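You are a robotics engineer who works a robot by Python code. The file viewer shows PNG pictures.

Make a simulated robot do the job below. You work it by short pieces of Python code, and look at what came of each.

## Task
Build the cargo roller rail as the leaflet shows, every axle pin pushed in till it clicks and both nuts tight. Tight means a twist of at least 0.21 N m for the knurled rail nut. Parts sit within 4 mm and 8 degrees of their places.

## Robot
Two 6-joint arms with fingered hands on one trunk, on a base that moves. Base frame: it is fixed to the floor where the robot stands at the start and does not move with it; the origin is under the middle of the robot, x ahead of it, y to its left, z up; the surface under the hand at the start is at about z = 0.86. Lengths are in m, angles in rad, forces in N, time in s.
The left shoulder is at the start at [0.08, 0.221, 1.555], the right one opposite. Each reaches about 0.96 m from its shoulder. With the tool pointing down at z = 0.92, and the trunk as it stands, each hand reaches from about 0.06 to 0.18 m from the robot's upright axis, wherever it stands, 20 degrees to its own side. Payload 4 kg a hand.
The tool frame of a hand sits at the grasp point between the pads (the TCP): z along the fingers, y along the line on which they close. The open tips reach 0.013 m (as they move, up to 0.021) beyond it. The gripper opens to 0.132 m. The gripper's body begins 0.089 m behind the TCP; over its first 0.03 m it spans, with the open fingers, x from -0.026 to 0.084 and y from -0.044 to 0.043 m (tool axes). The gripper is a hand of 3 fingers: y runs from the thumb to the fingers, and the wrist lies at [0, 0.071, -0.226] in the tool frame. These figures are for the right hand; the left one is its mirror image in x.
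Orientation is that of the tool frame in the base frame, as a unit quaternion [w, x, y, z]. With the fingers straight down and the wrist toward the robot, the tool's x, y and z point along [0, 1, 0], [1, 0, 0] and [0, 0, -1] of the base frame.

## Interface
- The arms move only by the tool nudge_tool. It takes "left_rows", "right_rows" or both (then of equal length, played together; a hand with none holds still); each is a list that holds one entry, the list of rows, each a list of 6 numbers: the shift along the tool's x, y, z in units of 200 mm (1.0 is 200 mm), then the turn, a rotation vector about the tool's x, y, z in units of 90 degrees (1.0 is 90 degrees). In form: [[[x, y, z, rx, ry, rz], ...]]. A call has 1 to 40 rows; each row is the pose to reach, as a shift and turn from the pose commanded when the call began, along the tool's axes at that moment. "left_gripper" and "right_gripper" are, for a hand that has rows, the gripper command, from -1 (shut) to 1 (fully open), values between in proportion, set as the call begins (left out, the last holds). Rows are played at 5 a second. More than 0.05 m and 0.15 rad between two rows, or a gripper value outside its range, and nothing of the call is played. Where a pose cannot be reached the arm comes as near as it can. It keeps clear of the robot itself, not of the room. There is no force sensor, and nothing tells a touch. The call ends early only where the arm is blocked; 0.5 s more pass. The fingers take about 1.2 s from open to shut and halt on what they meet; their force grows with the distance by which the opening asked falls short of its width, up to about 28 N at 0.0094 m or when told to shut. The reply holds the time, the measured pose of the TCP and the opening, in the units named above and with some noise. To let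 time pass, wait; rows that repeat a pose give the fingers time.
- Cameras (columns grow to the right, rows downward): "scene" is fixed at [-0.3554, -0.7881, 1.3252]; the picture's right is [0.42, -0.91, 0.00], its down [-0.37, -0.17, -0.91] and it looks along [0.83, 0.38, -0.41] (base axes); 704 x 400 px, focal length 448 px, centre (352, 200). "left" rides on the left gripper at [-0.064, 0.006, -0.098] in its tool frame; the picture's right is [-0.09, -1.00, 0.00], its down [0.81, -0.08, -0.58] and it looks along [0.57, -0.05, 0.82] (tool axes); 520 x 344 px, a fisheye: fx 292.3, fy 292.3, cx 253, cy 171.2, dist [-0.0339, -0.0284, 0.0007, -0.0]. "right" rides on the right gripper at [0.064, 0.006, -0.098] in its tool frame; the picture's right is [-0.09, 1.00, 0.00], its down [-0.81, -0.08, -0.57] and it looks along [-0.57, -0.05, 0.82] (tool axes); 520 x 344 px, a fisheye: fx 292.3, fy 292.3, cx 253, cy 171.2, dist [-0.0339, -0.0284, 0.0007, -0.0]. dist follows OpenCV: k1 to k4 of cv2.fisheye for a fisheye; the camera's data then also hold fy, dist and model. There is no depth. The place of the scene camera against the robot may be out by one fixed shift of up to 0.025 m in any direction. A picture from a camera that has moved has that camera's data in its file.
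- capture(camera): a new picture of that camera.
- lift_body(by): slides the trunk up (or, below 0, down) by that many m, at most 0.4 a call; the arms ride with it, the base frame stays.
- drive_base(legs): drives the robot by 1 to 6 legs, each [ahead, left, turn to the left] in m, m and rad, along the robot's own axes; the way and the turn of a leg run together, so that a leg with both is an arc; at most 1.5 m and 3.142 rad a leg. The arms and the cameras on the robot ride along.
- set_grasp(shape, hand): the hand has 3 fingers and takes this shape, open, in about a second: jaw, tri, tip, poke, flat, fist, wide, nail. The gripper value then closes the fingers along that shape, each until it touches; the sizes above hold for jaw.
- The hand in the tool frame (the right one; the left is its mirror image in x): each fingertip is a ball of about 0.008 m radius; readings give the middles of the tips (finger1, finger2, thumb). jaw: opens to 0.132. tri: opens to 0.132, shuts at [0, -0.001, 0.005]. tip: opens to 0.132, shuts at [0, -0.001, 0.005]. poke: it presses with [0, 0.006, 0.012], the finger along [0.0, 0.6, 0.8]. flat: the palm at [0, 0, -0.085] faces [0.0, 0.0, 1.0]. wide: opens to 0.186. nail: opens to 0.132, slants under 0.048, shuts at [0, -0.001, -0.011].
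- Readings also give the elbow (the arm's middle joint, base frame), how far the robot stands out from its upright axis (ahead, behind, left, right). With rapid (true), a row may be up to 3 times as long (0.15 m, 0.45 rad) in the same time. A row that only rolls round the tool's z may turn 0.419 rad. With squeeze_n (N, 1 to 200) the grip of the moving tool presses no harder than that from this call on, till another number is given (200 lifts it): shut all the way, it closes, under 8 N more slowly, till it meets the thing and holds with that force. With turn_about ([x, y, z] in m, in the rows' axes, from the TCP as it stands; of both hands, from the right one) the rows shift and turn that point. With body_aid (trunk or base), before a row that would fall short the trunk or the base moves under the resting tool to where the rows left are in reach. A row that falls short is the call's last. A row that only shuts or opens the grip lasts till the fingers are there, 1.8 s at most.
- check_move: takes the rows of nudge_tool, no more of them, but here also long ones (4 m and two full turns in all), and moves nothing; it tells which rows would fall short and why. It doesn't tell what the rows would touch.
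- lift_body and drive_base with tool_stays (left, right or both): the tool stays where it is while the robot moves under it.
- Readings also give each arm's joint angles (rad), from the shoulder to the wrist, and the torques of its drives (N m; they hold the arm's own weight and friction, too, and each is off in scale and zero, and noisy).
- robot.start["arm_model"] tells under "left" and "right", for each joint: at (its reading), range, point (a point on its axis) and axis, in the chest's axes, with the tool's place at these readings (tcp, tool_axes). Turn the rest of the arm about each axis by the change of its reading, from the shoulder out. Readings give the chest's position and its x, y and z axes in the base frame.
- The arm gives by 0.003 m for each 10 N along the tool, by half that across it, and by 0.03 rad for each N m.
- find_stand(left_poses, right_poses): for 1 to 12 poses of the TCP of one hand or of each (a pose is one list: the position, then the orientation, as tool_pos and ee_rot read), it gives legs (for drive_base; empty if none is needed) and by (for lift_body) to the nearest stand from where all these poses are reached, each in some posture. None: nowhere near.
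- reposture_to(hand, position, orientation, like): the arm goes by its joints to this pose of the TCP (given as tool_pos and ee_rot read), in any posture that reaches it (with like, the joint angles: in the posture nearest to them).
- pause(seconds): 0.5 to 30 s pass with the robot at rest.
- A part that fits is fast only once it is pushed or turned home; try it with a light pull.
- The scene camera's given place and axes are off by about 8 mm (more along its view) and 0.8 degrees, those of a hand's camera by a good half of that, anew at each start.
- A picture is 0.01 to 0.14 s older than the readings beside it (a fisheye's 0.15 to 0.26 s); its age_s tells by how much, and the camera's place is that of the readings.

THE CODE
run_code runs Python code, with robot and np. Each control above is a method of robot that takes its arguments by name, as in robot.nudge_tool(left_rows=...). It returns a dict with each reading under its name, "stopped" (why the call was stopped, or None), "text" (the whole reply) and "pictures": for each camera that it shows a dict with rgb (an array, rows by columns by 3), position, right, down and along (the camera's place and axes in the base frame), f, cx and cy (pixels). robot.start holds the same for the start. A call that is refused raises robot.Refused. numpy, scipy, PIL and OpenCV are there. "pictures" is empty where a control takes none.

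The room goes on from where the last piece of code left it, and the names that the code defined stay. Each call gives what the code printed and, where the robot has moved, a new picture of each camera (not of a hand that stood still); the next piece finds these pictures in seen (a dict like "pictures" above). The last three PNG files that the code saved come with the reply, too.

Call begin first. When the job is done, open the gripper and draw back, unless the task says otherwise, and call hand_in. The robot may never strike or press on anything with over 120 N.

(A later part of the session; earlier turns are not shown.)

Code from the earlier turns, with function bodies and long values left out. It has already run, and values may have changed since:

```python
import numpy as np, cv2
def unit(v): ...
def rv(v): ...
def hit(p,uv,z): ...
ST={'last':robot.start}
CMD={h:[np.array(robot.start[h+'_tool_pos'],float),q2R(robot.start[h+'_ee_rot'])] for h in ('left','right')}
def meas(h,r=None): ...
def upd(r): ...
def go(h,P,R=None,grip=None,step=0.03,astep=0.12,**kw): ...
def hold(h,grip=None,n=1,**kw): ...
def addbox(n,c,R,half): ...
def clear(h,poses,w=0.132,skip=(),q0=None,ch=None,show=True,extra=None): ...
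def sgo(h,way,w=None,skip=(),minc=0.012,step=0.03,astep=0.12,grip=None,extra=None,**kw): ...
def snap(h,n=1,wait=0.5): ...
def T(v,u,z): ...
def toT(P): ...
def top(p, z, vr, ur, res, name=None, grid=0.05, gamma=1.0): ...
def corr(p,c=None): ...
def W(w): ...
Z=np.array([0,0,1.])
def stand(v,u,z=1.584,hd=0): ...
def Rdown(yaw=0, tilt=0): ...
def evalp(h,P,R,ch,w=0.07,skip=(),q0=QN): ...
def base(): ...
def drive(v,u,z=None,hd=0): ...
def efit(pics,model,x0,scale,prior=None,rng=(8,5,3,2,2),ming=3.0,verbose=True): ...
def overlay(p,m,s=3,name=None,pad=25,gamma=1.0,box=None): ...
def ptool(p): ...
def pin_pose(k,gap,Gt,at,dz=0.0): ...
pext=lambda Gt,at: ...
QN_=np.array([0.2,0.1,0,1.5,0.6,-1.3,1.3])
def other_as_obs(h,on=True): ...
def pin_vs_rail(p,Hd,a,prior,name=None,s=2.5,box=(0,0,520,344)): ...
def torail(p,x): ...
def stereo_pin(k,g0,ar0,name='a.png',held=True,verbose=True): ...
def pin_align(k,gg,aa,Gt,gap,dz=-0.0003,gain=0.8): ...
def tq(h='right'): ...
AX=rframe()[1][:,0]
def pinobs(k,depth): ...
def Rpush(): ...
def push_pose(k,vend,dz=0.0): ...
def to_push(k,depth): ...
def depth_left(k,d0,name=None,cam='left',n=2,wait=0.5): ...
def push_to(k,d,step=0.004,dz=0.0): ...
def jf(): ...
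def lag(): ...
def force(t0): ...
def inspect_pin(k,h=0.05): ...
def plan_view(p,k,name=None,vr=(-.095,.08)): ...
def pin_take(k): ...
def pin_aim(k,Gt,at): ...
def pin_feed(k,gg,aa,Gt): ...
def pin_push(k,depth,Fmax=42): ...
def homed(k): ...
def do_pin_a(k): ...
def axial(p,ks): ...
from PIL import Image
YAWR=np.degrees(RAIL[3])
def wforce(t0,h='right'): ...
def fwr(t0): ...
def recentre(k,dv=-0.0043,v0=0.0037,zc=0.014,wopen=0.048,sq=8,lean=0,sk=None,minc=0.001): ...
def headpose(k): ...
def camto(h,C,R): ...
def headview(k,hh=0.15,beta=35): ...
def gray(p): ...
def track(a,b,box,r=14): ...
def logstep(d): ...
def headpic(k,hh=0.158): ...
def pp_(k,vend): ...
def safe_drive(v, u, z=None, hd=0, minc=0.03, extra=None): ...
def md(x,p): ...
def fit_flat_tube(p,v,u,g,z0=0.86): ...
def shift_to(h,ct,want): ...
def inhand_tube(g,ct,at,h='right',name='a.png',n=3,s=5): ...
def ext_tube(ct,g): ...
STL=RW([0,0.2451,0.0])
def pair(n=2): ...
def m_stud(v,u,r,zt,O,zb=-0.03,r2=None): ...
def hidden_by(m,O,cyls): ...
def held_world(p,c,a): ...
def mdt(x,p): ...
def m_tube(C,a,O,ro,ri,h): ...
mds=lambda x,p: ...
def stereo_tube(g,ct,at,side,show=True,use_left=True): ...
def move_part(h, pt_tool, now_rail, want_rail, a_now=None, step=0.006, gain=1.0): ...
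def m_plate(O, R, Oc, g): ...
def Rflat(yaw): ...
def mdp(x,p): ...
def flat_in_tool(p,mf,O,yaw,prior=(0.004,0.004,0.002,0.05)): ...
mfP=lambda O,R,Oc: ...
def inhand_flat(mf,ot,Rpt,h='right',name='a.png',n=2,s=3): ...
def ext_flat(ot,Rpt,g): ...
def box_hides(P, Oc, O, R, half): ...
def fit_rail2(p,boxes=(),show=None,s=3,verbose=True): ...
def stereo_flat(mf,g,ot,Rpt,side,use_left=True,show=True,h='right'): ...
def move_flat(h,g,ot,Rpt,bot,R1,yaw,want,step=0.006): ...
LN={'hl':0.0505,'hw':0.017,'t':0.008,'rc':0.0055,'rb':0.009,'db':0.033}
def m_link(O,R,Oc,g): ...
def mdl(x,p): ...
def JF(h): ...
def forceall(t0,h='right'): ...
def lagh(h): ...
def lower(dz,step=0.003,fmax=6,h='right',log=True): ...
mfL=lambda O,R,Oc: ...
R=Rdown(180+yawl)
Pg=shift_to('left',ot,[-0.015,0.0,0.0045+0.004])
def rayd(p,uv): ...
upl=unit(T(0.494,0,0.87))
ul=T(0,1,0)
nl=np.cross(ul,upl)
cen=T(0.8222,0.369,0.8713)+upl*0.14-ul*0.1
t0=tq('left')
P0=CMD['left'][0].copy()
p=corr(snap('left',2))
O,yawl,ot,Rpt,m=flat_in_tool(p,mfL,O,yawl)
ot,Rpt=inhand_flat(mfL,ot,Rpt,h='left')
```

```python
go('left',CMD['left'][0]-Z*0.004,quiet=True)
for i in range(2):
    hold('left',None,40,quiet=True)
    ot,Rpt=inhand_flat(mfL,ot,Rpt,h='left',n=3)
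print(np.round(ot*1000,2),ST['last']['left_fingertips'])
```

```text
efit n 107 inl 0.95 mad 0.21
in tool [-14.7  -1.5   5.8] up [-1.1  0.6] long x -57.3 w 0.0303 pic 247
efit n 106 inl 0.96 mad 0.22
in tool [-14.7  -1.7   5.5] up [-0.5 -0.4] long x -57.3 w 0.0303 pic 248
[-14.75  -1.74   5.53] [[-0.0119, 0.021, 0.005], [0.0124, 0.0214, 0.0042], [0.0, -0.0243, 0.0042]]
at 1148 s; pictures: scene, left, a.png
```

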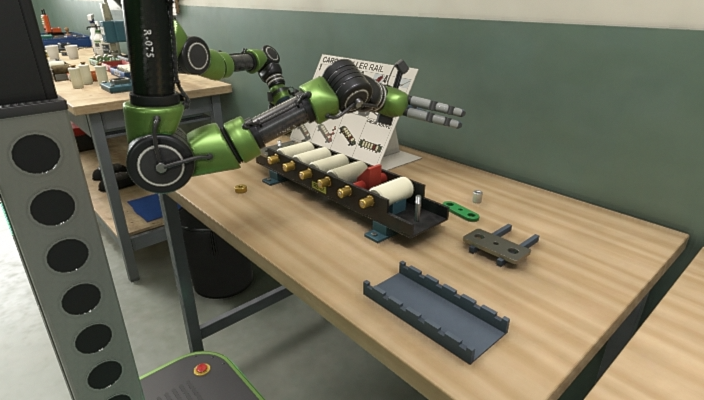

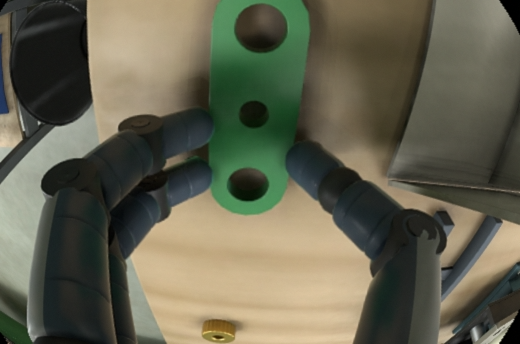

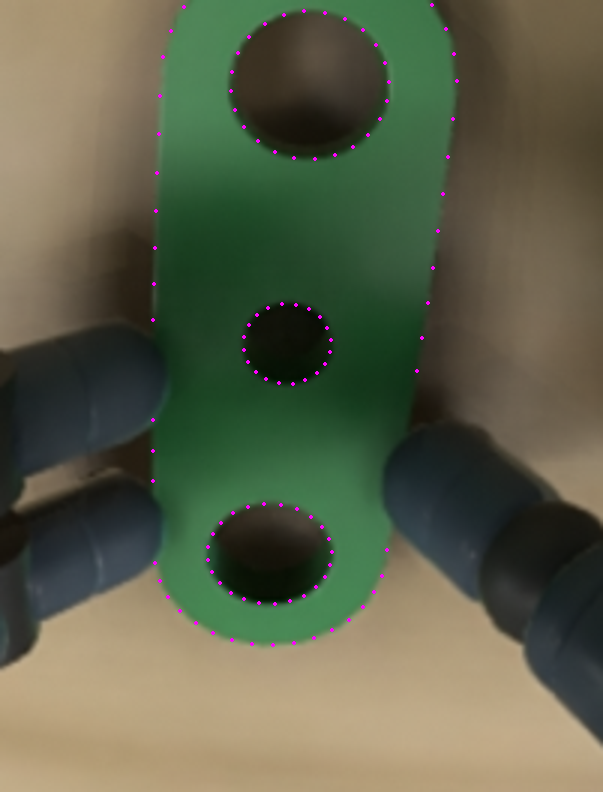

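```python
def safe_drive(v,u,z=None,hd=0,minc=0.03,extra=None,eh='right',skip=()):
    v0,u0,h0,z0=base(); z=z0 if z is None else z
    worst=9
    for h in ('right','left'):
        P,R=meas(h); q=np.array(ST['last'][h+'_joint angles'])
        for f_ in np.linspace(0,1,8):
          for zz_ in {z0,z}:
            d=T(v0+(v-v0)*f_,u0+(u-u0)*f_,zz_)-T(v0,u0,z0)
            Rr_=rv([0,0,np.radians((hd-h0)*f_)])
            b0=T(v0,u0,z0)
            Pn=b0+Rr_@(P-b0)+d
            c,_=clear(h,[(Pn,Rr_@R)],ST['last'][h+'_grip_width'],q0=q,ch=stand(v0+(v-v0)*f_,u0+(u-u0)*f_,zz_,h0+(hd-h0)*f_),show=False,extra=extra if h==eh else None,skip=skip)
            worst=min(worst,c)
    print('drive clearance %.3f'%worst)
    if worst<minc: raise RuntimeError('drive too close')
    drive(v,u,z,hd)
EX=ext_flat(ot,Rpt,LN)
P,R=CMD['left']
sgo('left',[(P+Z*0.01+T(-0.004,0.006,0),R),(P+Z*0.04+T(-0.04,0.02,0),R)],w=0.034,extra=EX,step=0.008,minc=0.002,skip=('leaf',))
safe_drive(0.0,0.08,1.5,extra=EX,eh='left',minc=0.02)
R=Rdown(180+YAWR)
P=CMD['left'][0]; Pw=STL+Z*0.055-AX*0.015
sgo('left',[(np.r_[P[:2],Pw[2]],R),(Pw,R)],w=0.034,extra=EX,step=0.02)
ot,Rpt=inhand_flat(mfL,ot,Rpt,h='left')
bot,R1,yaw,ot,Rpt=stereo_flat(mfL,LN,ot,Rpt,'L',use_left=False,h='left')
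```

```text
clear left [('table', (0.008, 0, 59)), ('leaf2', (0.015, 0, 24)), ('leafstand', (0.028, 0, 24)), ('leafbase', (0.031, 0, 21))] n 9 ikerr 0.0000 margin 0.08 q [ 0.39  0.53  1.19  0.67 -1.93  1.34]
left t1150 P [0.91   0.0986 0.9176] err mm [ 1.7  0.3 -0.6] deg [ 0.  -0.1  0.2] w 0.0303 q [ 0.4   0.52  1.21  0.67 -1.94  1.35]
drive clearance 0.028
base [-0.002  0.083 -0.15   1.501] R [ 0.5634 -0.3015  1.1363] L [0.6017 0.4513 0.9798]
clear left [('studL', (0.021, 16, 48)), ('fw', (0.03, 16, 35)), ('bw', (0.03, 16, 59)), ('R0', (0.039, 16, 18))] n 17 ikerr 0.0000 margin 0.06 q [-0.17  0.47  1.3   0.69 -1.62  1.82]
left t1159 P [ 0.6186 -0.1189  0.9878] err mm [-1.7  0.9  0.3] deg [ 0.1 -0.1 -0.2] w 0.0 q [-0.17  0.45  1.33  0.69 -1.63  1.83]
efit n 20 inl 0.95 mad 0.15
in tool [-15.2  -1.    6.9] up [-1.7  1.1] long x -57.3 w 0.0 pic 249
efit n 81 inl 0.89 mad 0.22
rail seen - model [-0.8 -0.4  0.8  1.1]
1 cam: bottom-stud [ 1.8 -1.2 22.1] tilt [1.6 0.9] yaw -0.4
at 1160 s; pictures: scene, right, left, a.png
```

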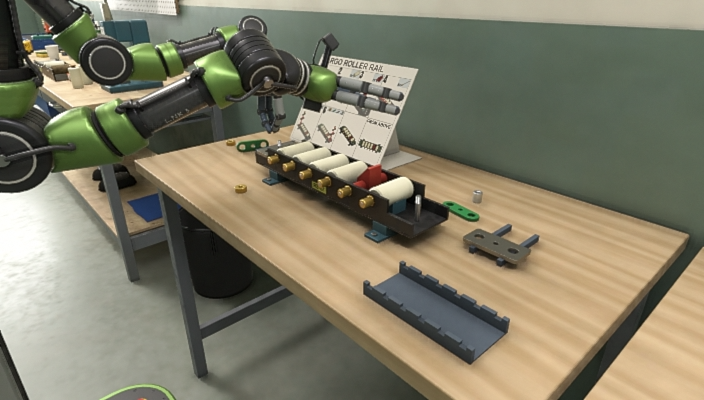

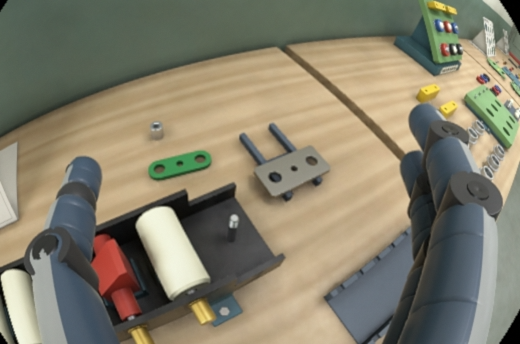

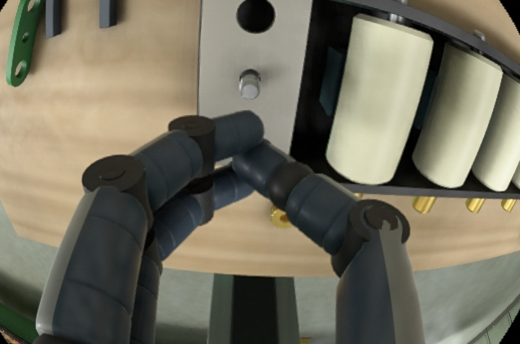

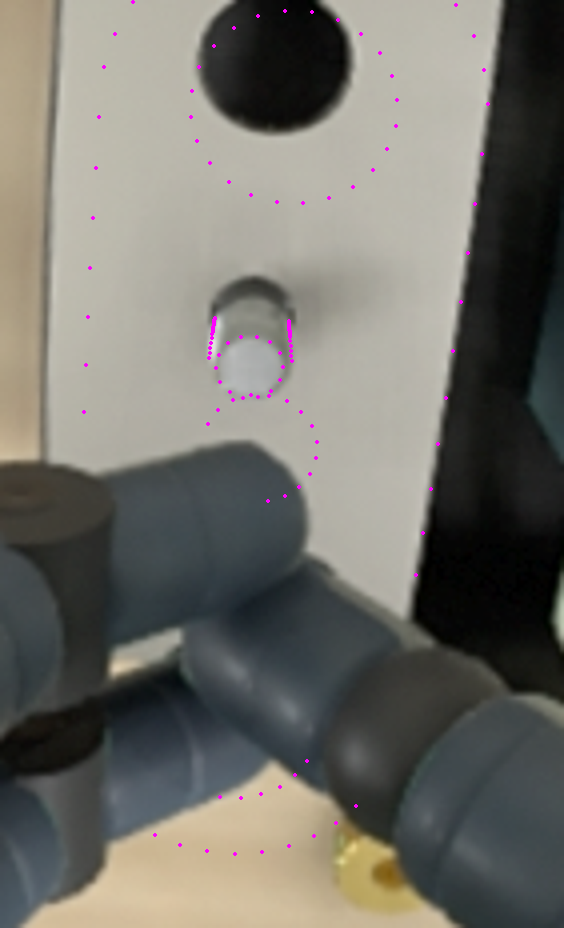

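```python
pl=corr(snap('left',2))
print(toT(hit(pl,(20,85),0.877)),toT(hit(pl,(25,40),0.877)))
hold('left',W(0.11),3,quiet=True)
sgo('left',[(T(0.66,0.36,1.0),Rdown(180,-10))],w=0.11,minc=0.02)
p1=corr(snap('left',3))
top(p1,0.86,(0.55,0.85),(0.2,0.53),0.0004,'a.png',grid=0.02)
```

```text
[0.6154 0.3621 0.877 ] [0.6597 0.3474 0.877 ]
clear left [('studL', (0.025, 1, 18)), ('R0', (0.033, 0, 18)), ('fw', (0.047, 0, 18)), ('plL', (0.048, 0, 18))] n 8 ikerr 0.0000 margin 0.27 q [ 0.24  0.5   1.27  0.73 -1.74  1.41]
left t1164 P [0.7491 0.0642 0.9999] err mm [-0.   1.2 -0.1] deg [-0.2  0.1 -0.3] w 0.1098 q [ 0.24  0.49  1.3   0.73 -1.76  1.42]
at 1164 s; pictures: scene, left, a.png
```

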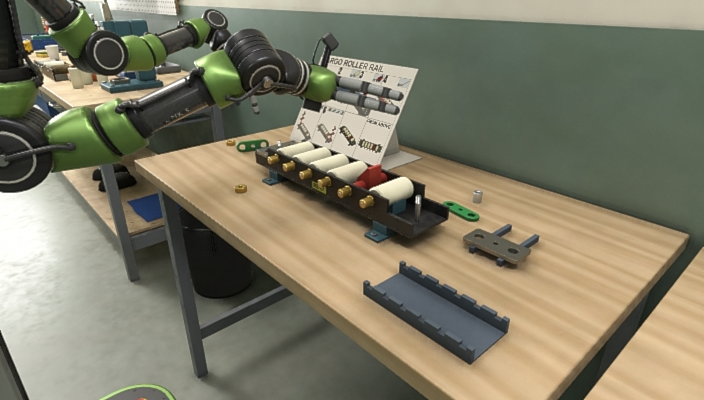

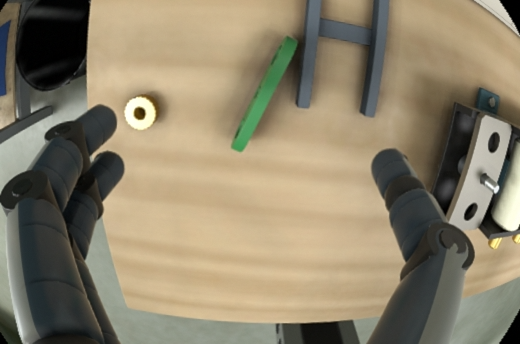

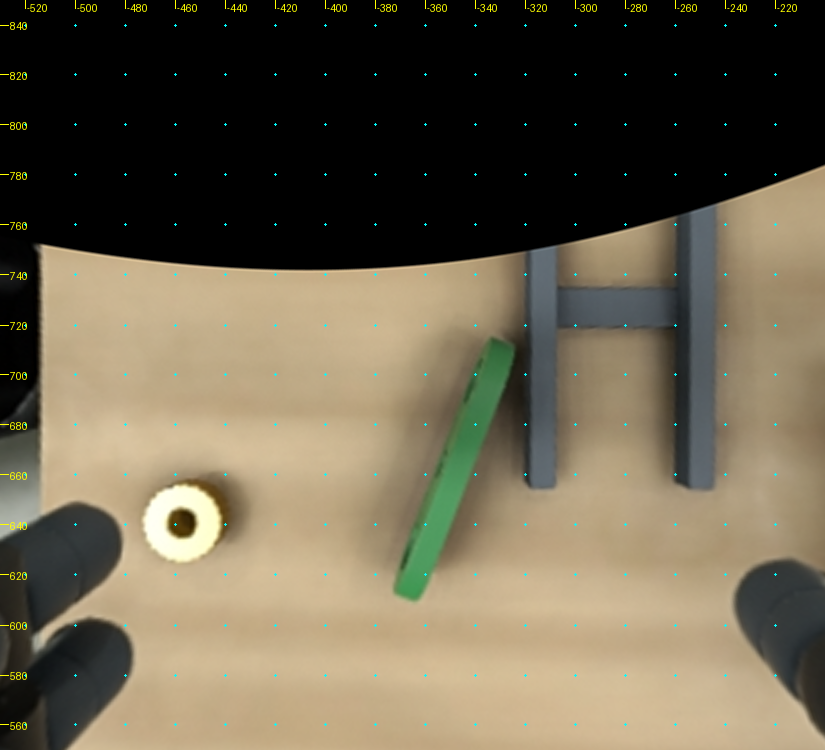

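```python
r=robot.set_grasp(shape='nail',hand='left'); print(r['text'][:1500]); upd(r)
ims=[]
for w in (0.06,0.046,0.034,0.02):
    hold('left',W(w),4,quiet=True)
    p=corr(snap('left',1)); ims.append(p['rgb'])
    print(w,ST['last']['left_grip_width'],ST['last']['left_fingertips'])
M=Image.new('RGB',(1040,688))
for i,s in enumerate(ims): M.paste(Image.fromarray(s),(520*(i%2),344*(i//2)))
M.resize((1560,1032),Image.BICUBIC).save('a.png')
```

```text
clock: 1165.1
left_tool_pos: [0.7493, 0.0642, 1.0001]
left_ee_rot: [0.085, 0.207, 0.974, -0.02]
left_grip_width: 0.1318
left_shape: nail
left_fingertips: [[-0.0115, 0.0732, 0.0048], [0.0123, 0.0742, 0.0054], [-0.0005, -0.0745, 0.0046]]
left_joint angles: [0.239, 0.49, 0.0, 1.297, 0.731, -1.756, 1.415]
left_joint torques: [0.7, 25.12, -0.52, 7.33, 0.79, 0.04, -0.15]
left_elbow: [0.3983, 0.2067, 1.1904]
right_tool_pos: [0.3949, -0.5058, 1.1356]
right_ee_rot: [0.342, 0.745, -0.307, 0.483]
right_grip_width: 0.1311
right_shape: jaw
right_fingertips: [[0.0118, 0.074, 0.0049], [-0.0123, 0.0741, 0.0063], [0.0009, -0.0745, 0.0038]]
right_joint angles: [0.363, -0.216, 0.0, 2.171, 0.618, -0.904, 0.988]
right_joint torques: [0.82, 5.16, -1.82, 7.59, 0.55, 0.95, 0.03]
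right_elbow: [-0.016, -0.1313, 1.1281]
trunk travel left (down, up): [-0.753, 0.087]
robot x, y, heading: [0.0318, 0.0765, -0.418]
stands out: [0.725, 0.29, 0.411, 0.46]
chest position: [0.036, 0.0733, 1.5011]
chest axes: [[0.9145, -0.4046, -0.0022], [0.4046, 0.9145, -0.0001], [0.0021, -0.0008, 1.0]]
0.06 0.06 [[-0.0124, 0.0384, -0.0026], [0.0112, 0.0377, -0.003], [0.0004, -0.0388, -0.0042]]
0.046 0.046 [[-0.012, 0.0306, -0.0099], [0.0119, 0.031, -0.0106], [0.0003, -0.032, -0.012]]
0.034 0.0348 [[-0.0119, 0.0255, -0.0108], [0.0119, 0.0256, -0.0108], [-0.0005, -0.026, -0.0124]]
0.02 0.0202 [[-0.0118, 0.0181, -0.0109], [0.0116, 0.0178, -0.0117], [0.0003, -0.0191, -0.0121]]
at 1174 s; pictures: scene, left, a.png
```

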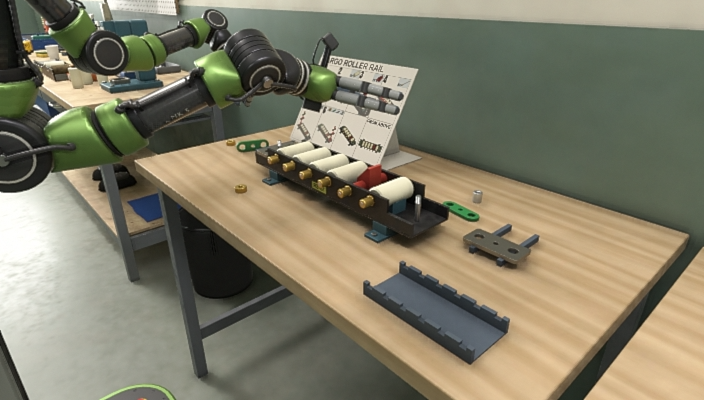

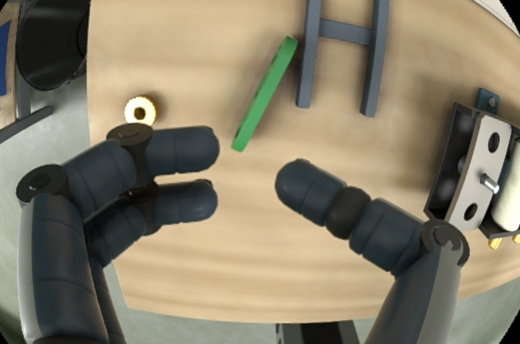

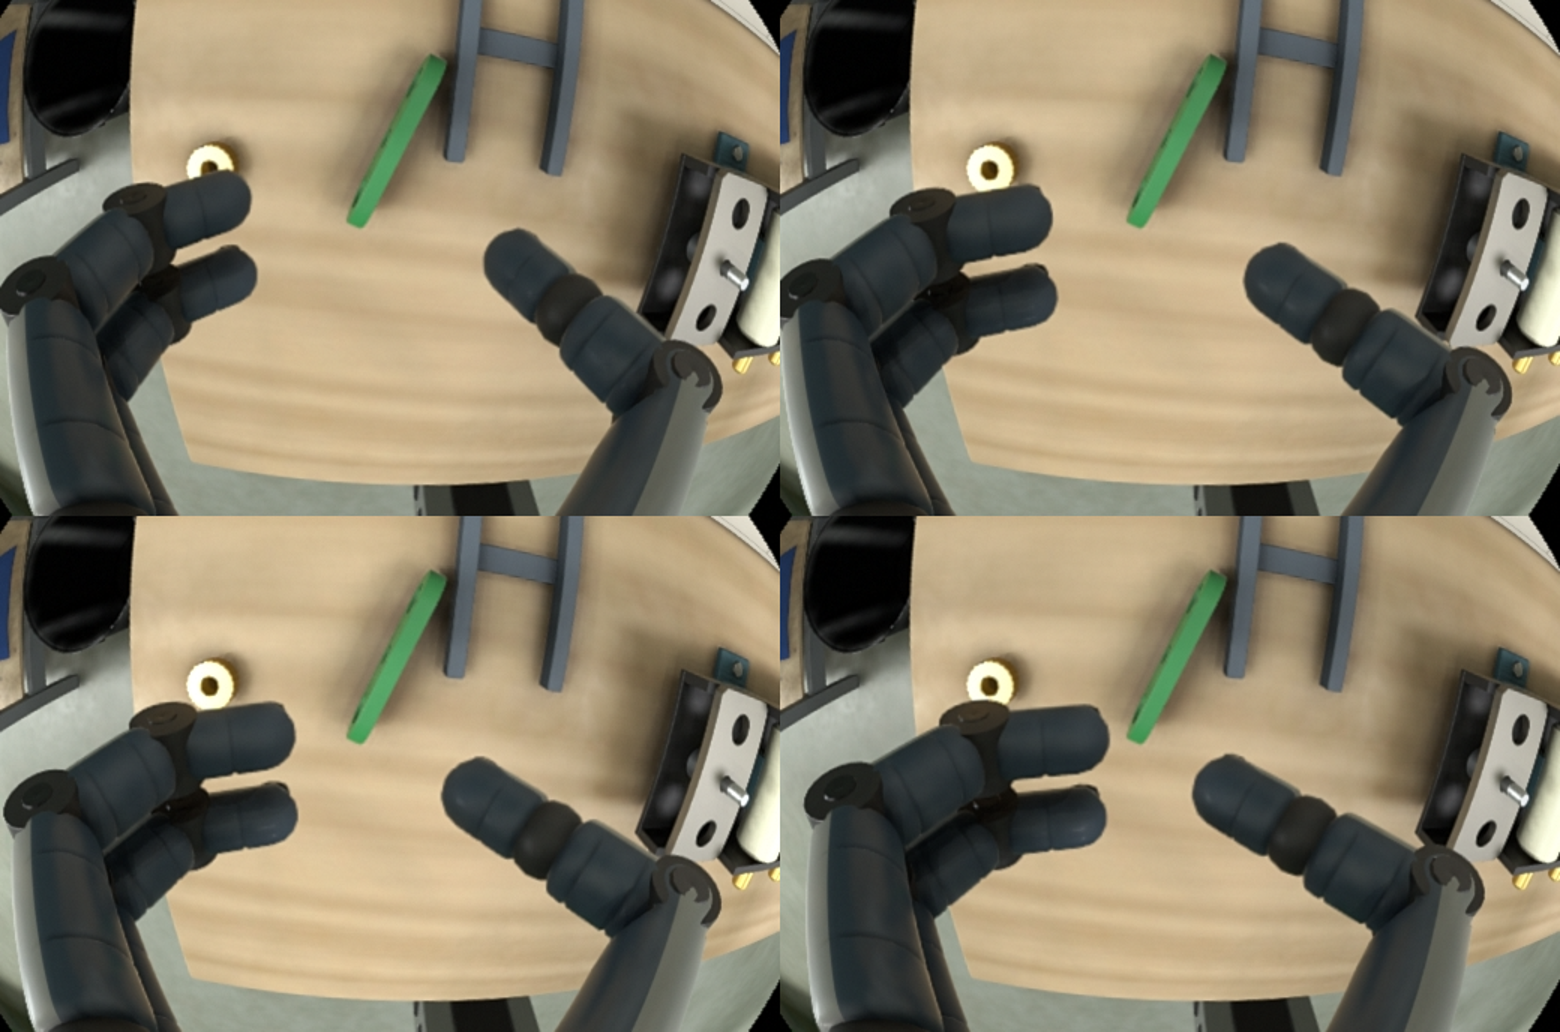

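```python
r=robot.set_grasp(shape='jaw',hand='left'); upd(r)
hold('left',W(0.05),4,quiet=True)
# standing link: O = centre of its left face, up = face normal
def Rstand(yaw):
    a=T(np.cos(np.radians(yaw)),np.sin(np.radians(yaw)),0); n=np.cross(Z,a); return np.c_[a,np.cross(n,a),n]
def m_link2(O,R,Oc,g):
    # O: centre of the body; picks the face towards the camera
    s=1 if np.dot(Oc-O,R[:,2])>0 else -1
    R2=R*np.array([1,s,s]); return m_link(O+R2[:,2]*g['t']/2,R2,Oc,g)
md=lambda x,p: m_link2(T(x[0],x[1],0.877),Rstand(np.degrees(x[2])),p['position'],dict(LN,t=x[3]))
x=efit([p1],md,[0.668,0.3495,np.radians(-20.5),0.008],[0.001,0.001,0.01,0.001]); print(x,np.degrees(x[2]))
overlay(p1,md(x,p1),6,'a.png',pad=20)
LS=T(x[0],x[1],0.877); yl=np.degrees(x[2])
for st in [(0.0,0.08,1.5),(0.03,0.10,1.47),(0.05,0.08,1.47)]:
    print(st,[evalp('left',LS+Z*dz,Rdown(180+yl),stand(*st),w=0.03,q0=QN_) for dz in (0.06,0.01)])
SC=T(0.70,0.2845,0.873)
for st in [(0.05,0.08,1.47),(0.05,-0.05,1.47),(0.08,-0.12,1.47),(0.1,-0.2,1.47)]:
  for yaw in (250,270):
    o=[]
    for lean in (0,-33,33):
        Rl=rv(T(0,1,0)*np.radians(lean)); R_=Rl@Rdown(yaw)
        o.append(evalp('left',SC+Rl@(Z*0.029),R_,stand(*st),w=0.03,skip=('plateL',),q0=QN_))
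    print(st,yaw,o)
```

```text
efit n 152 inl 0.72 mad 0.48
[ 0.6658  0.3503 -0.3712  0.0094] -21.270935899781485
(0.0, 0.08, 1.5) [(array([ 0.18,  0.82,  0.52,  0.59, -1.73,  1.  ]), np.float64(0.27), 0.049), None]
(0.03, 0.1, 1.47) [(array([ 0.16,  0.63,  0.98,  0.63, -1.93,  1.17]), np.float64(0.08), 0.049), (array([ 0.16,  0.66,  0.77,  0.6 , -1.79,  1.06]), np.float64(0.22), 0.003)]
(0.05, 0.08, 1.47) [(array([ 0.2 ,  0.57,  1.08,  0.63, -1.99,  1.16]), np.float64(0.02), 0.049), (array([ 0.2 ,  0.59,  0.89,  0.6 , -1.85,  1.06]), np.float64(0.15), 0.003)]
(0.05, 0.08, 1.47) 250 [(array([ 0.01,  0.35,  1.32,  0.27, -1.02,  2.71]), np.float64(0.29), 0.029), (array([ 0.02,  0.  ,  1.54,  0.68, -0.39,  2.22]), np.float64(0.78), 0.011), None]
(0.05, 0.08, 1.47) 270 [None, None, None]
(0.05, -0.05, 1.47) 250 [(array([ 0.26,  0.4 ,  1.24,  0.43, -1.08,  2.43]), np.float64(0.57), 0.029), (array([ 0.35,  0.07,  1.47,  1.06, -0.64,  1.77]), np.float64(1.1), 0.011), None]
(0.05, -0.05, 1.47) 270 [(array([ 0.22,  0.37,  1.28,  0.17, -0.98,  2.88]), np.float64(0.13), 0.029), (array([ 0.29,  0.04,  1.5 ,  0.81, -0.39,  2.28]), np.float64(0.72), 0.013), None]
(0.08, -0.12, 1.47) 250 [(array([ 0.41,  0.39,  1.26,  0.5 , -1.16,  2.29]), np.float64(0.71), 0.029), (array([ 0.54,  0.07,  1.46,  1.15, -0.81,  1.65]), np.float64(1.1), 0.011), None]
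(0.08, -0.12, 1.47) 270 [(array([ 0.37,  0.35,  1.32,  0.27, -1.02,  2.71]), np.float64(0.29), 0.029), (array([ 0.49,  0.03,  1.5 ,  1.03, -0.55,  2.02]), np.float64(0.98), 0.013), None]
(0.1, -0.2, 1.47) 250 [(array([ 0.56,  0.45,  1.17,  0.57, -1.2 ,  2.14]), np.float64(0.8), 0.029), (array([ 0.72,  0.16,  1.35,  1.22, -0.97,  1.53]), np.float64(1.04), 0.011), None]
(0.1, -0.2, 1.47) 270 [(array([ 0.53,  0.4 ,  1.25,  0.38, -1.05,  2.53]), np.float64(0.47), 0.029), (array([ 0.68,  0.11,  1.41,  1.16, -0.71,  1.85]), np.float64(1.15), 0.013), None]
at 1177 s; pictures: scene, left, a.png
```

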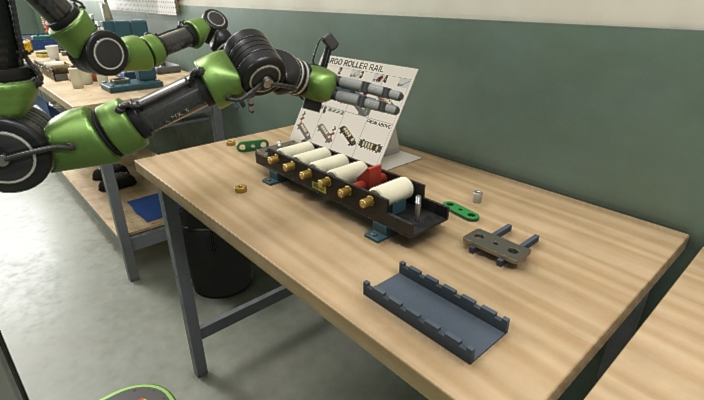

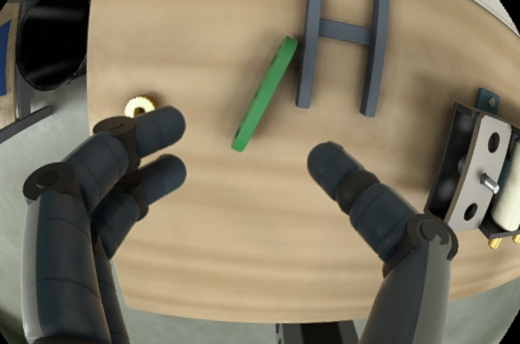

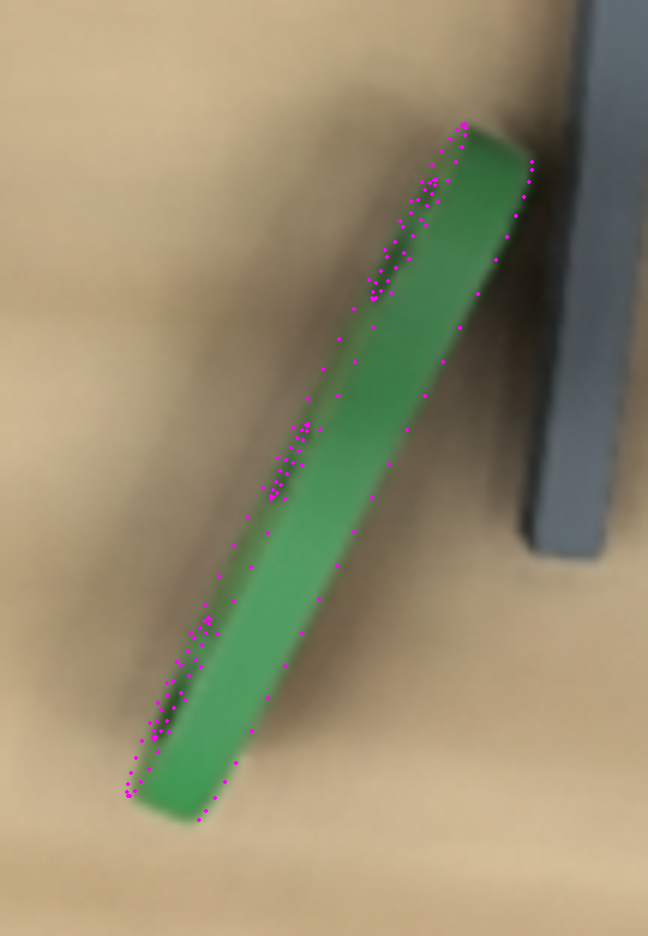

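```python
safe_drive(0.025,0.10,1.47)
R=Rdown(180+yl)
sgo('left',[(LS+Z*0.055,R)],w=0.05,grip=W(0.036),minc=0.01)
def fit_standing(p,LS,yl):
    md=lambda x,p: m_link2(x[:3],Rstand(np.degrees(x[3])),p['position'],dict(LN,t=0.0088))
    x=efit([p],md,np.r_[LS,np.radians(yl)],[0.001]*3+[0.01],prior=[0.003,0.003,0.001,0.05])
    Pt,Rt_=ptool(p); ct=Rt_.T@(x[:3]-Pt); print(toT(x[:3]),np.degrees(x[3]),'in tool',np.round(ct*1000,1))
    overlay(p,md(x,p),3,'a.png',pad=40)
    return x[:3],np.degrees(x[3]),ct
p=corr(snap('left',2)); LS,yl,ct=fit_standing(p,LS,yl)
Pg=shift_to('left',ct,[0,-0.0003,0.0045+0.0098]); R=Rdown(180+yl)
sgo('left',[(np.r_[Pg[:2],CMD['left'][0][2]-0.01],R),(Pg,R)],w=0.036,minc=0.003,step=0.01)
p=corr(snap('left',2)); LS,yl,ct=fit_standing(p,LS,yl)
```

```text
drive clearance 0.081
base [0.025 0.102 0.08  1.47 ] R [ 0.5895 -0.2847  1.1061] L [0.6841 0.3792 0.9691]
clear left [('plateL', (0.044, 3, 18)), ('table', (0.059, 3, 18)), ('nut2', (0.065, 3, 0)), ('leaf', (0.118, 3, 9))] n 4 ikerr 0.0000 margin 0.09 q [ 0.16  0.63  0.95  0.63 -1.92  1.15]
left t1182 P [0.7513 0.0521 0.9314] err mm [ 0.8  0.3 -0.6] deg [0.1 0.1 0.3] w 0.0348 q [ 0.17  0.61  0.99  0.63 -1.93  1.17]
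efit n 153 inl 0.97 mad 0.19
[0.6652 0.3498 0.8773] -20.92126861576692 in tool [ 1.9 -1.2 54.1]
clear left [('plateL', (0.005, 4, 18)), ('table', (0.019, 4, 18)), ('nut2', (0.046, 4, 3)), ('leaf', (0.108, 4, 10))] n 5 ikerr 0.0000 margin 0.10 q [ 0.17  0.65  0.81  0.61 -1.81  1.08]
left t1184 P [0.7479 0.0513 0.8928] err mm [-0.7 -1.2  0.6] deg [ 0.1  0.2 -0.1] w 0.0352 q [ 0.17  0.63  0.85  0.61 -1.83  1.09]
efit n 148 inl 0.72 mad 0.46
[0.6668 0.3495 0.8812] -21.047176051337573 in tool [-0.7  0.3 11.6]
at 1184 s; pictures: scene, right, left, a.png
```

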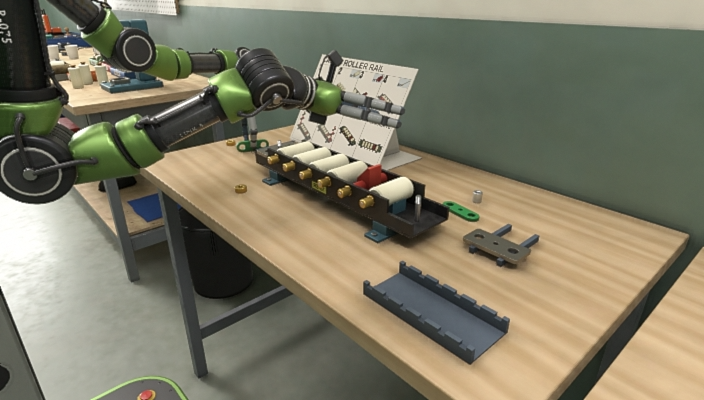

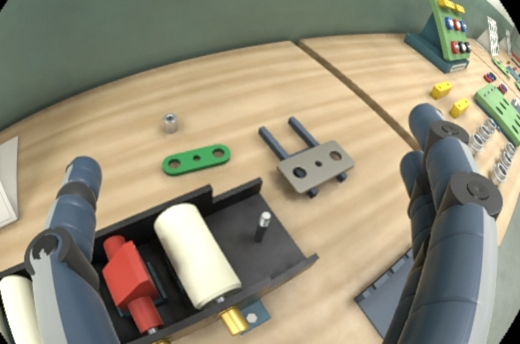

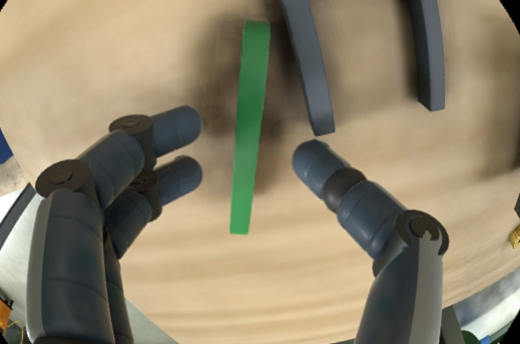

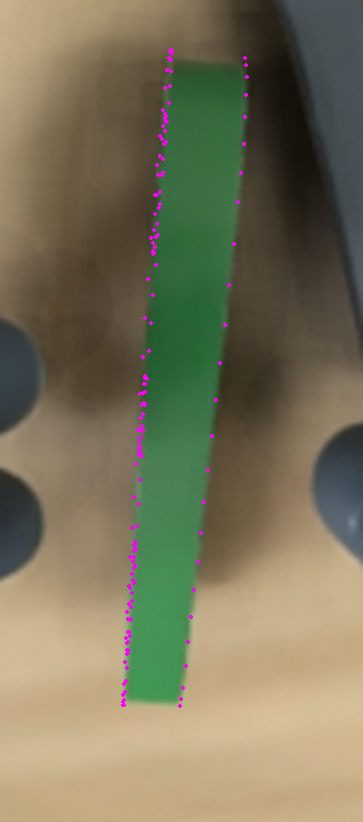

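```python
LN['t']=0.009
hold('left',-1,6,squeeze_n=14,quiet=True)
print(ST['last']['left_grip_width'],ST['last']['left_fingertips'])
go('left',CMD['left'][0]+Z*0.03,step=0.008,quiet=True)
p=corr(snap('left',2))
print(ST['last']['left_grip_width'],ST['last']['left_fingertips'])
```

```text
0.0033 [[-0.0121, 0.0112, 0.0064], [0.0119, 0.0109, 0.0049], [0.0002, -0.0096, 0.0036]]
0.0033 [[-0.0121, 0.0112, 0.0064], [0.0119, 0.0109, 0.0049], [0.0002, -0.0096, 0.0036]]
at 1188 s; pictures: scene, left
```

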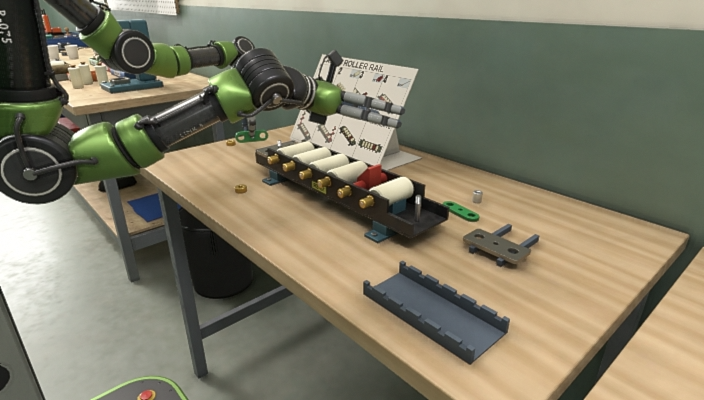

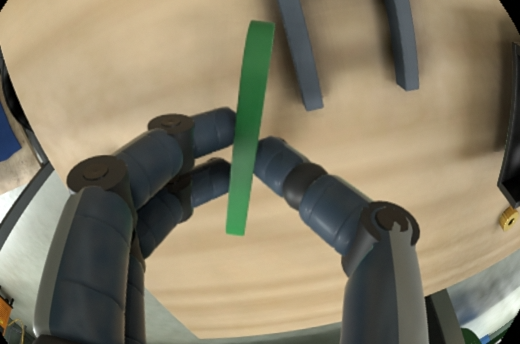

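```python
ct=np.array([0.0005,0.001,0.0145])
EX=np.array([[ct[0]+a_,ct[1],ct[2]+b_,0.005] for a_ in np.linspace(-0.045,0.045,7) for b_ in (-0.012,0,0.012)])
P,R=CMD['left']
sgo('left',[(P+Z*0.01,R),(T(0.66,0.42,0.932),Rdown(200))],w=0.009,extra=EX,step=0.015,minc=0.01)
safe_drive(0.05,-0.04,1.47,extra=EX,eh='left',minc=0.015)
LEAN=-33
Rl=rv(T(0,1,0)*np.radians(LEAN)); Rlay=Rl@Rdown(270); print(np.round([toT(Rlay[:,i]) for i in range(3)],2))
# lowest edge of the link (finger side, bottom) in the tool frame
edge_t=ct+np.array([0,0.0045,0.017])
EDGE=T(0.715,0.2845,0.8725)
Play=EDGE-Rlay@edge_t
sgo('left',[(T(0.68,0.29,0.93),Rl@Rdown(235)),(Play+Z*0.015,Rlay)],w=0.009,extra=EX,step=0.015,astep=0.1,minc=0.008)
p=corr(snap('left',2))
```

```text
clear left [('plateL', (0.029, 0, 37)), ('nut2', (0.029, 6, 46)), ('table', (0.041, 6, 37)), ('leaf', (0.095, 1, 37))] n 7 ikerr 0.0000 margin 0.09 q [ 0.31  0.5   1.18  0.7  -1.62  1.67]
left t1190 P [0.773  0.117  0.9329] err mm [-0.4 -0.9  0.9] deg [0.1 0.2 0. ] w 0.0026 q [ 0.3   0.49  1.2   0.7  -1.63  1.68]
drive clearance 0.025
base [ 0.047 -0.038 -0.035  1.469] R [ 0.615  -0.4248  1.1054] L [0.6848 0.2784 0.9324]
[[-0.   -1.   -0.  ]
 [-0.84  0.   -0.54]
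 [ 0.54 -0.   -0.84]]
clear left [('plateL', (0.013, 7, 55)), ('table', (0.028, 7, 55)), ('bwl', (0.061, 15, 53)), ('floor', (0.062, 14, 54))] n 16 ikerr 0.0000 margin 0.44 q [ 0.26  0.07  1.53  0.67 -0.41  2.44]
left t1197 P [ 0.7578 -0.0226  0.9178] err mm [0.1 0.1 0.9] deg [ 0.1 -0.3 -0.3] w 0.0025 q [ 0.27  0.05  1.54  0.7  -0.42  2.4 ]
at 1197 s; pictures: scene, right, left
```

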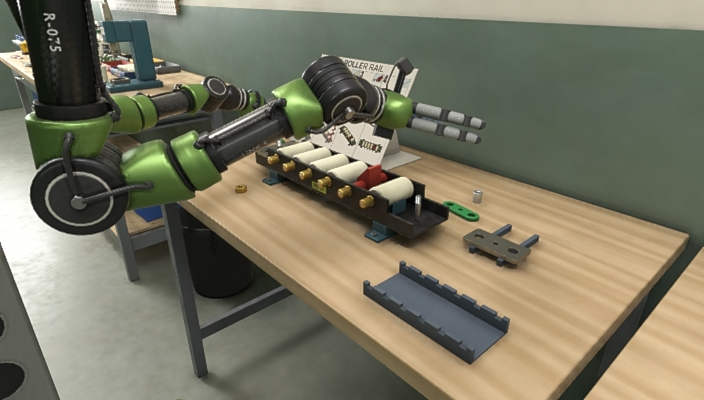

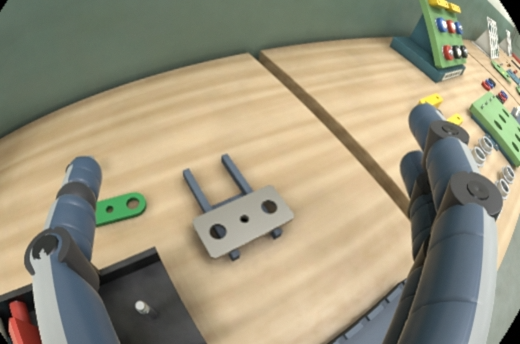

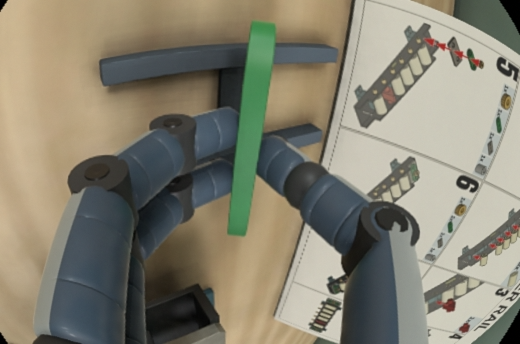

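```python
ok=lower(0.012,step=0.004,fmax=4,h='left')
ok=lower(0.006,step=0.001,fmax=2.2,h='left')
ims=[]
for w in (0.016,0.026,0.036,0.046,0.056,0.064):
    hold('left',W(w),2,quiet=True)
    ims.append(snap('left',1)['rgb'])
M=Image.new('RGB',(1560,688))
for i,s in enumerate(ims): M.paste(Image.fromarray(s),(520*(i%3),344*(i//3)))
M.save('a.png')
```

```text
4.0 [-0.7  0.3  0.2] [ 0.1 -0.6 -0.7]
8.0 [ 3.4 -0.3 -1.5] [0.3 1.  0.6]
12.0 [ 2.   0.  -0.8] [-0.4 -0.1  0. ]
1.0 [-2.8  0.3  1.2] [-0.3 -0.8 -0.5]
2.0 [-0.3 -0.5  0.3] [ 0.6  0.6 -1.1]
3.0 [-4.3 -0.   1.3] [ 0.7  0.8 -1.7]
4.0 [-0.1  1.  -2.2] [ 1.   0.  -1.7]
5.0 [-0.8  1.6 -3.4] [ 1.1 -0.4 -2.3]
force!
at 1210 s; pictures: scene, left, a.png
```

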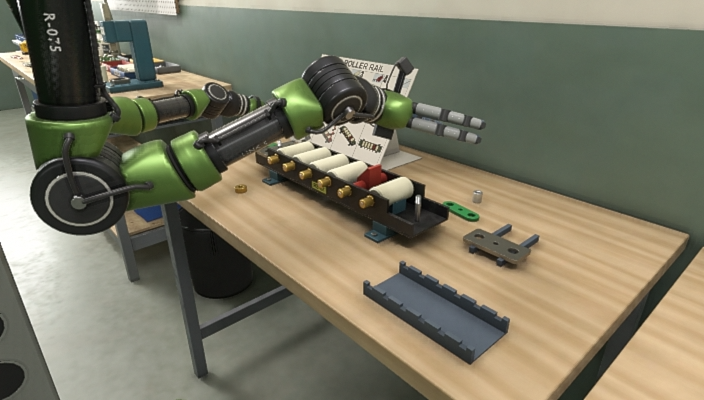

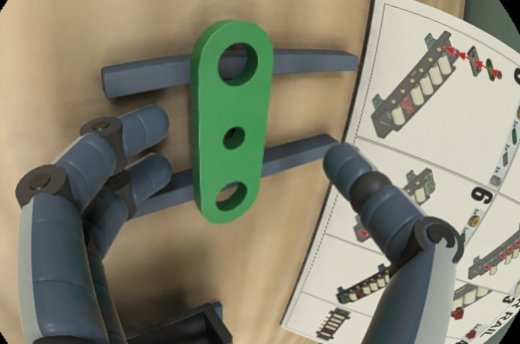

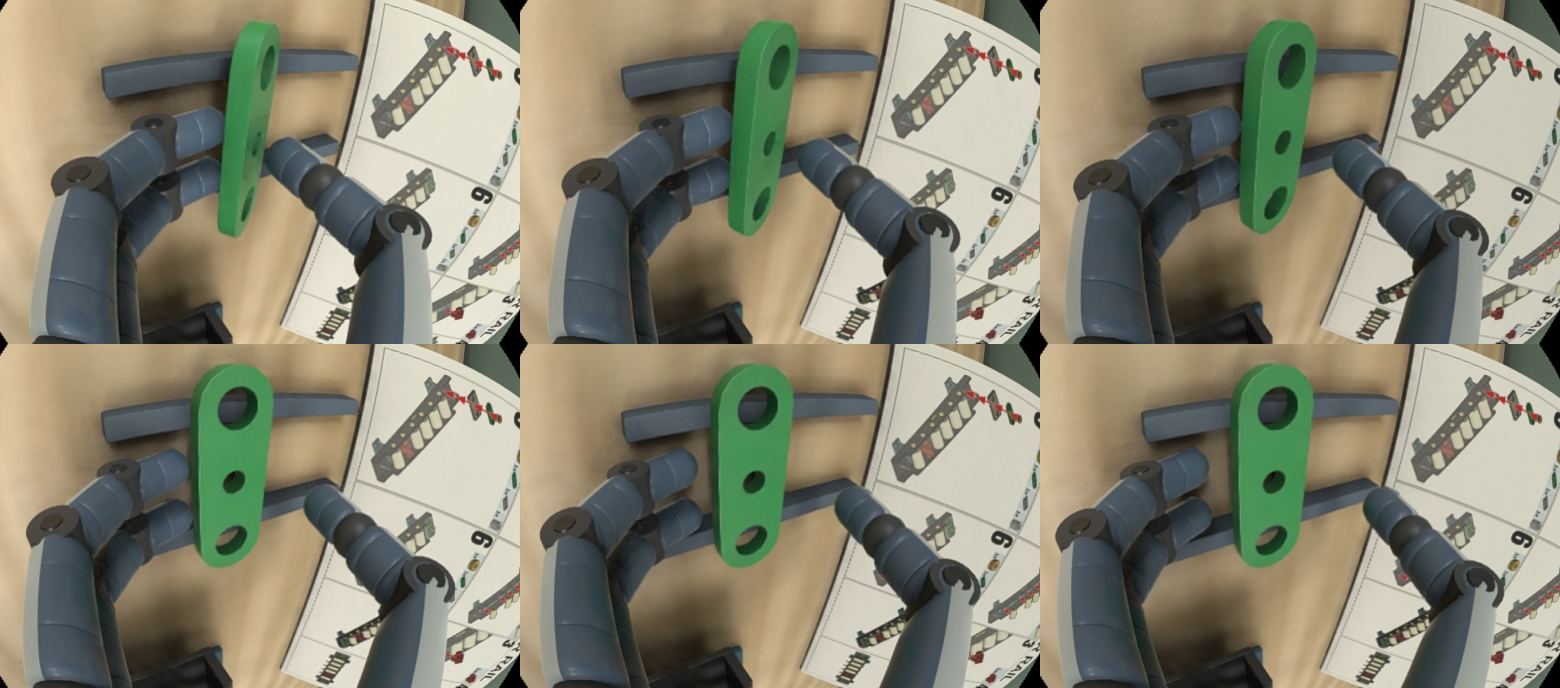

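```python
P,R=CMD['left']
go('left',P+Z*0.05+T(-0.005,0,0),R,step=0.01,quiet=True)
LO=T(0.70,0.2845,0.8815)
sgo('left',[(T(0.69,0.32,0.96),Rl@Rdown(255))],w=0.064,minc=0.02,quiet=True)
safe_drive(0.05,-0.11,1.48)
sgo('left',[(LO+Z*0.04,Rdown(268))],w=0.064,minc=0.015)
p=corr(snap('left',3))
top(p,0.8815,(0.65,0.75),(0.21,0.36),0.0002,'b.png',grid=0.01)
O,yawl,ot,Rpt,m=flat_in_tool(p,mfL,LO,90,prior=(0.01,0.01,0.002,0.1)); print(toT(O),yawl,ot,np.round(Rpt,3))
overlay(p,m,3,'a.png',pad=60)
```

```text
clear left [('plateL', (0.044, 0, 0)), ('table', (0.059, 0, 0)), ('leaf', (0.103, 0, 18)), ('nut2', (0.103, 2, 9))] n 3 ikerr 0.0000 margin 0.65 q [ 0.4   0.09  1.63  0.89 -0.72  2.06]
drive clearance 0.050
base [ 0.055 -0.115 -0.092  1.477] R [ 0.6177 -0.4962  1.114 ] L [0.6934 0.248  0.9717]
clear left [('plateL', (0.033, 5, 18)), ('table', (0.048, 5, 18)), ('leaf', (0.067, 5, 18)), ('bwl', (0.074, 0, 0))] n 6 ikerr 0.0000 margin 0.31 q [ 0.35  0.41  1.27  0.28 -1.03  2.7 ]
left t1218 P [ 0.7553 -0.0226  0.921 ] err mm [ 0.  -0.4 -0.5] deg [ 0.1 -0.1 -0.1] w 0.0635 q [ 0.35  0.4   1.29  0.29 -1.04  2.69]
efit n 39 inl 0.54 mad 0.76
[0.7013 0.2818 0.8779] 90.76326056322515 [0.0054 0.0009 0.0428] [[-0.999  0.047 -0.001]
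 [ 0.047  0.999  0.001]
 [ 0.001  0.001 -1.   ]]
at 1219 s; pictures: scene, right, left, b.png, a.png
```

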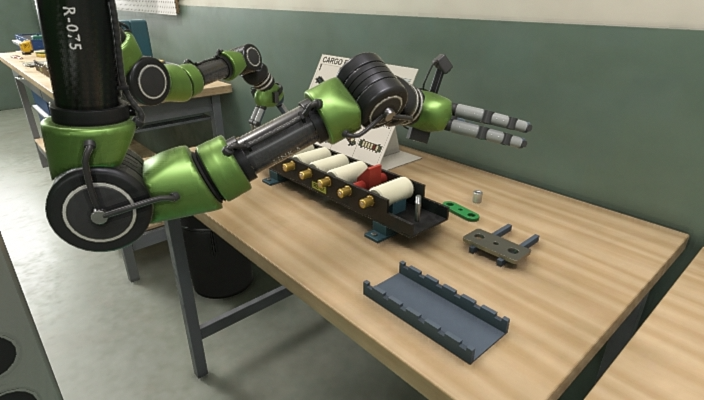

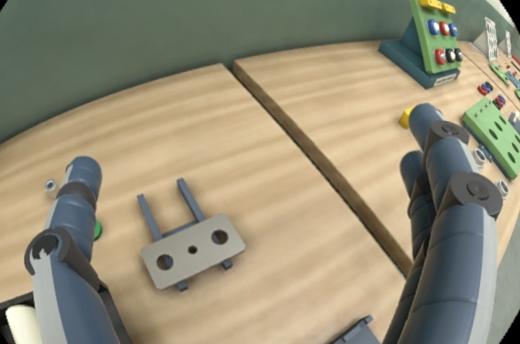

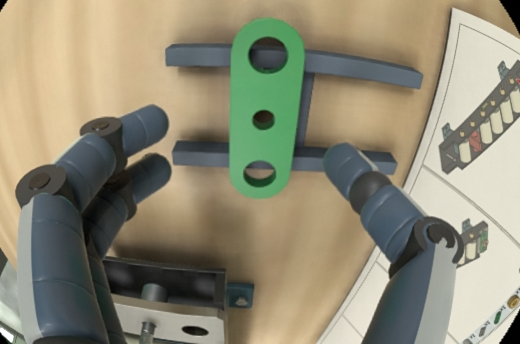

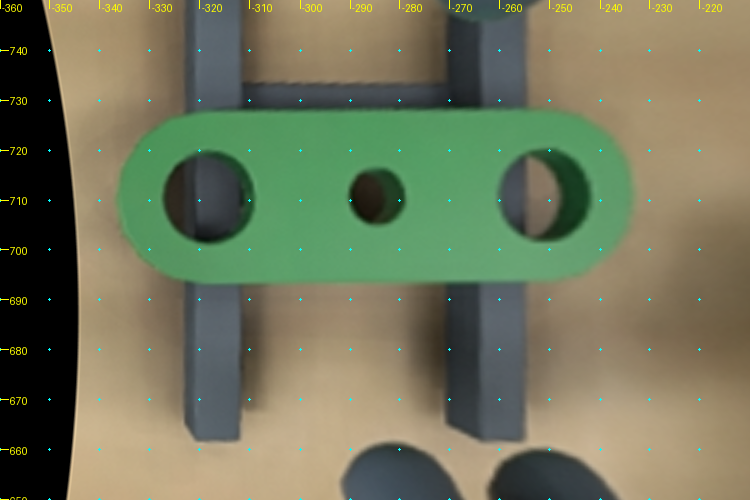

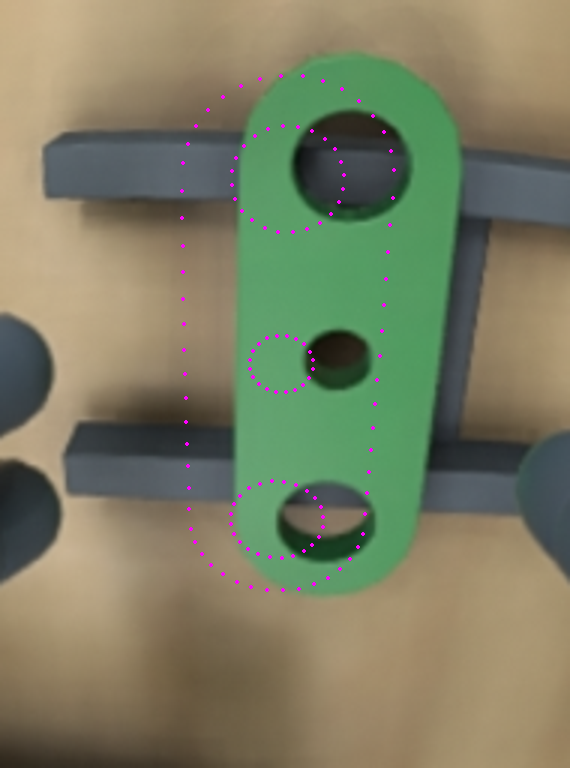

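```python
O,yawl,ot,Rpt,m=flat_in_tool(p,mfL,T(0.7108,0.2855,0.8835),90,prior=(0.01,0.01,0.003,0.1)); print(toT(O),yawl,ot,np.round(Rpt,3))
R=Rdown(180+yawl)
Pg=shift_to('left',ot,[0,0,0.0045+0.008])
hold('left',W(0.046),3,quiet=True)
sgo('left',[(np.r_[Pg[:2],CMD['left'][0][2]-0.01],R),(Pg,R)],w=0.046,minc=0.003,step=0.008,skip=('plateL',))
p=corr(snap('left',3))
O,yawl,ot,Rpt,m=flat_in_tool(p,mfL,O,yawl); print(toT(O),yawl,ot,np.round(Rpt,3))
overlay(p,m,3,'a.png',pad=60)
```

```text
efit n 128 inl 0.95 mad 0.20
[0.7106 0.2859 0.884 ] 90.3477246793902 [ 0.001  -0.0083  0.0367] [[-0.999  0.04  -0.001]
 [ 0.04   0.999  0.001]
 [ 0.001  0.001 -1.   ]]
clear left [('table', (0.024, 3, 18)), ('leaf', (0.054, 3, 21)), ('leaf2', (0.069, 3, 21)), ('leafbase', (0.07, 3, 21))] n 4 ikerr 0.0000 margin 0.26 q [ 0.33  0.43  1.16  0.26 -0.94  2.73]
left t1222 P [ 0.7633 -0.0273  0.8965] err mm [ 1.  -0.6 -0.8] deg [ 0. -0.  0.] w 0.0465 q [ 0.34  0.42  1.18  0.26 -0.95  2.73]
efit n 127 inl 0.94 mad 0.21
[0.7076 0.2849 0.8831] 90.26402825202932 [0.0005 0.0001 0.0129] [[-1.    -0.003 -0.002]
 [-0.003  1.     0.003]
 [ 0.002  0.003 -1.   ]]
at 1222 s; pictures: scene, left, a.png
```

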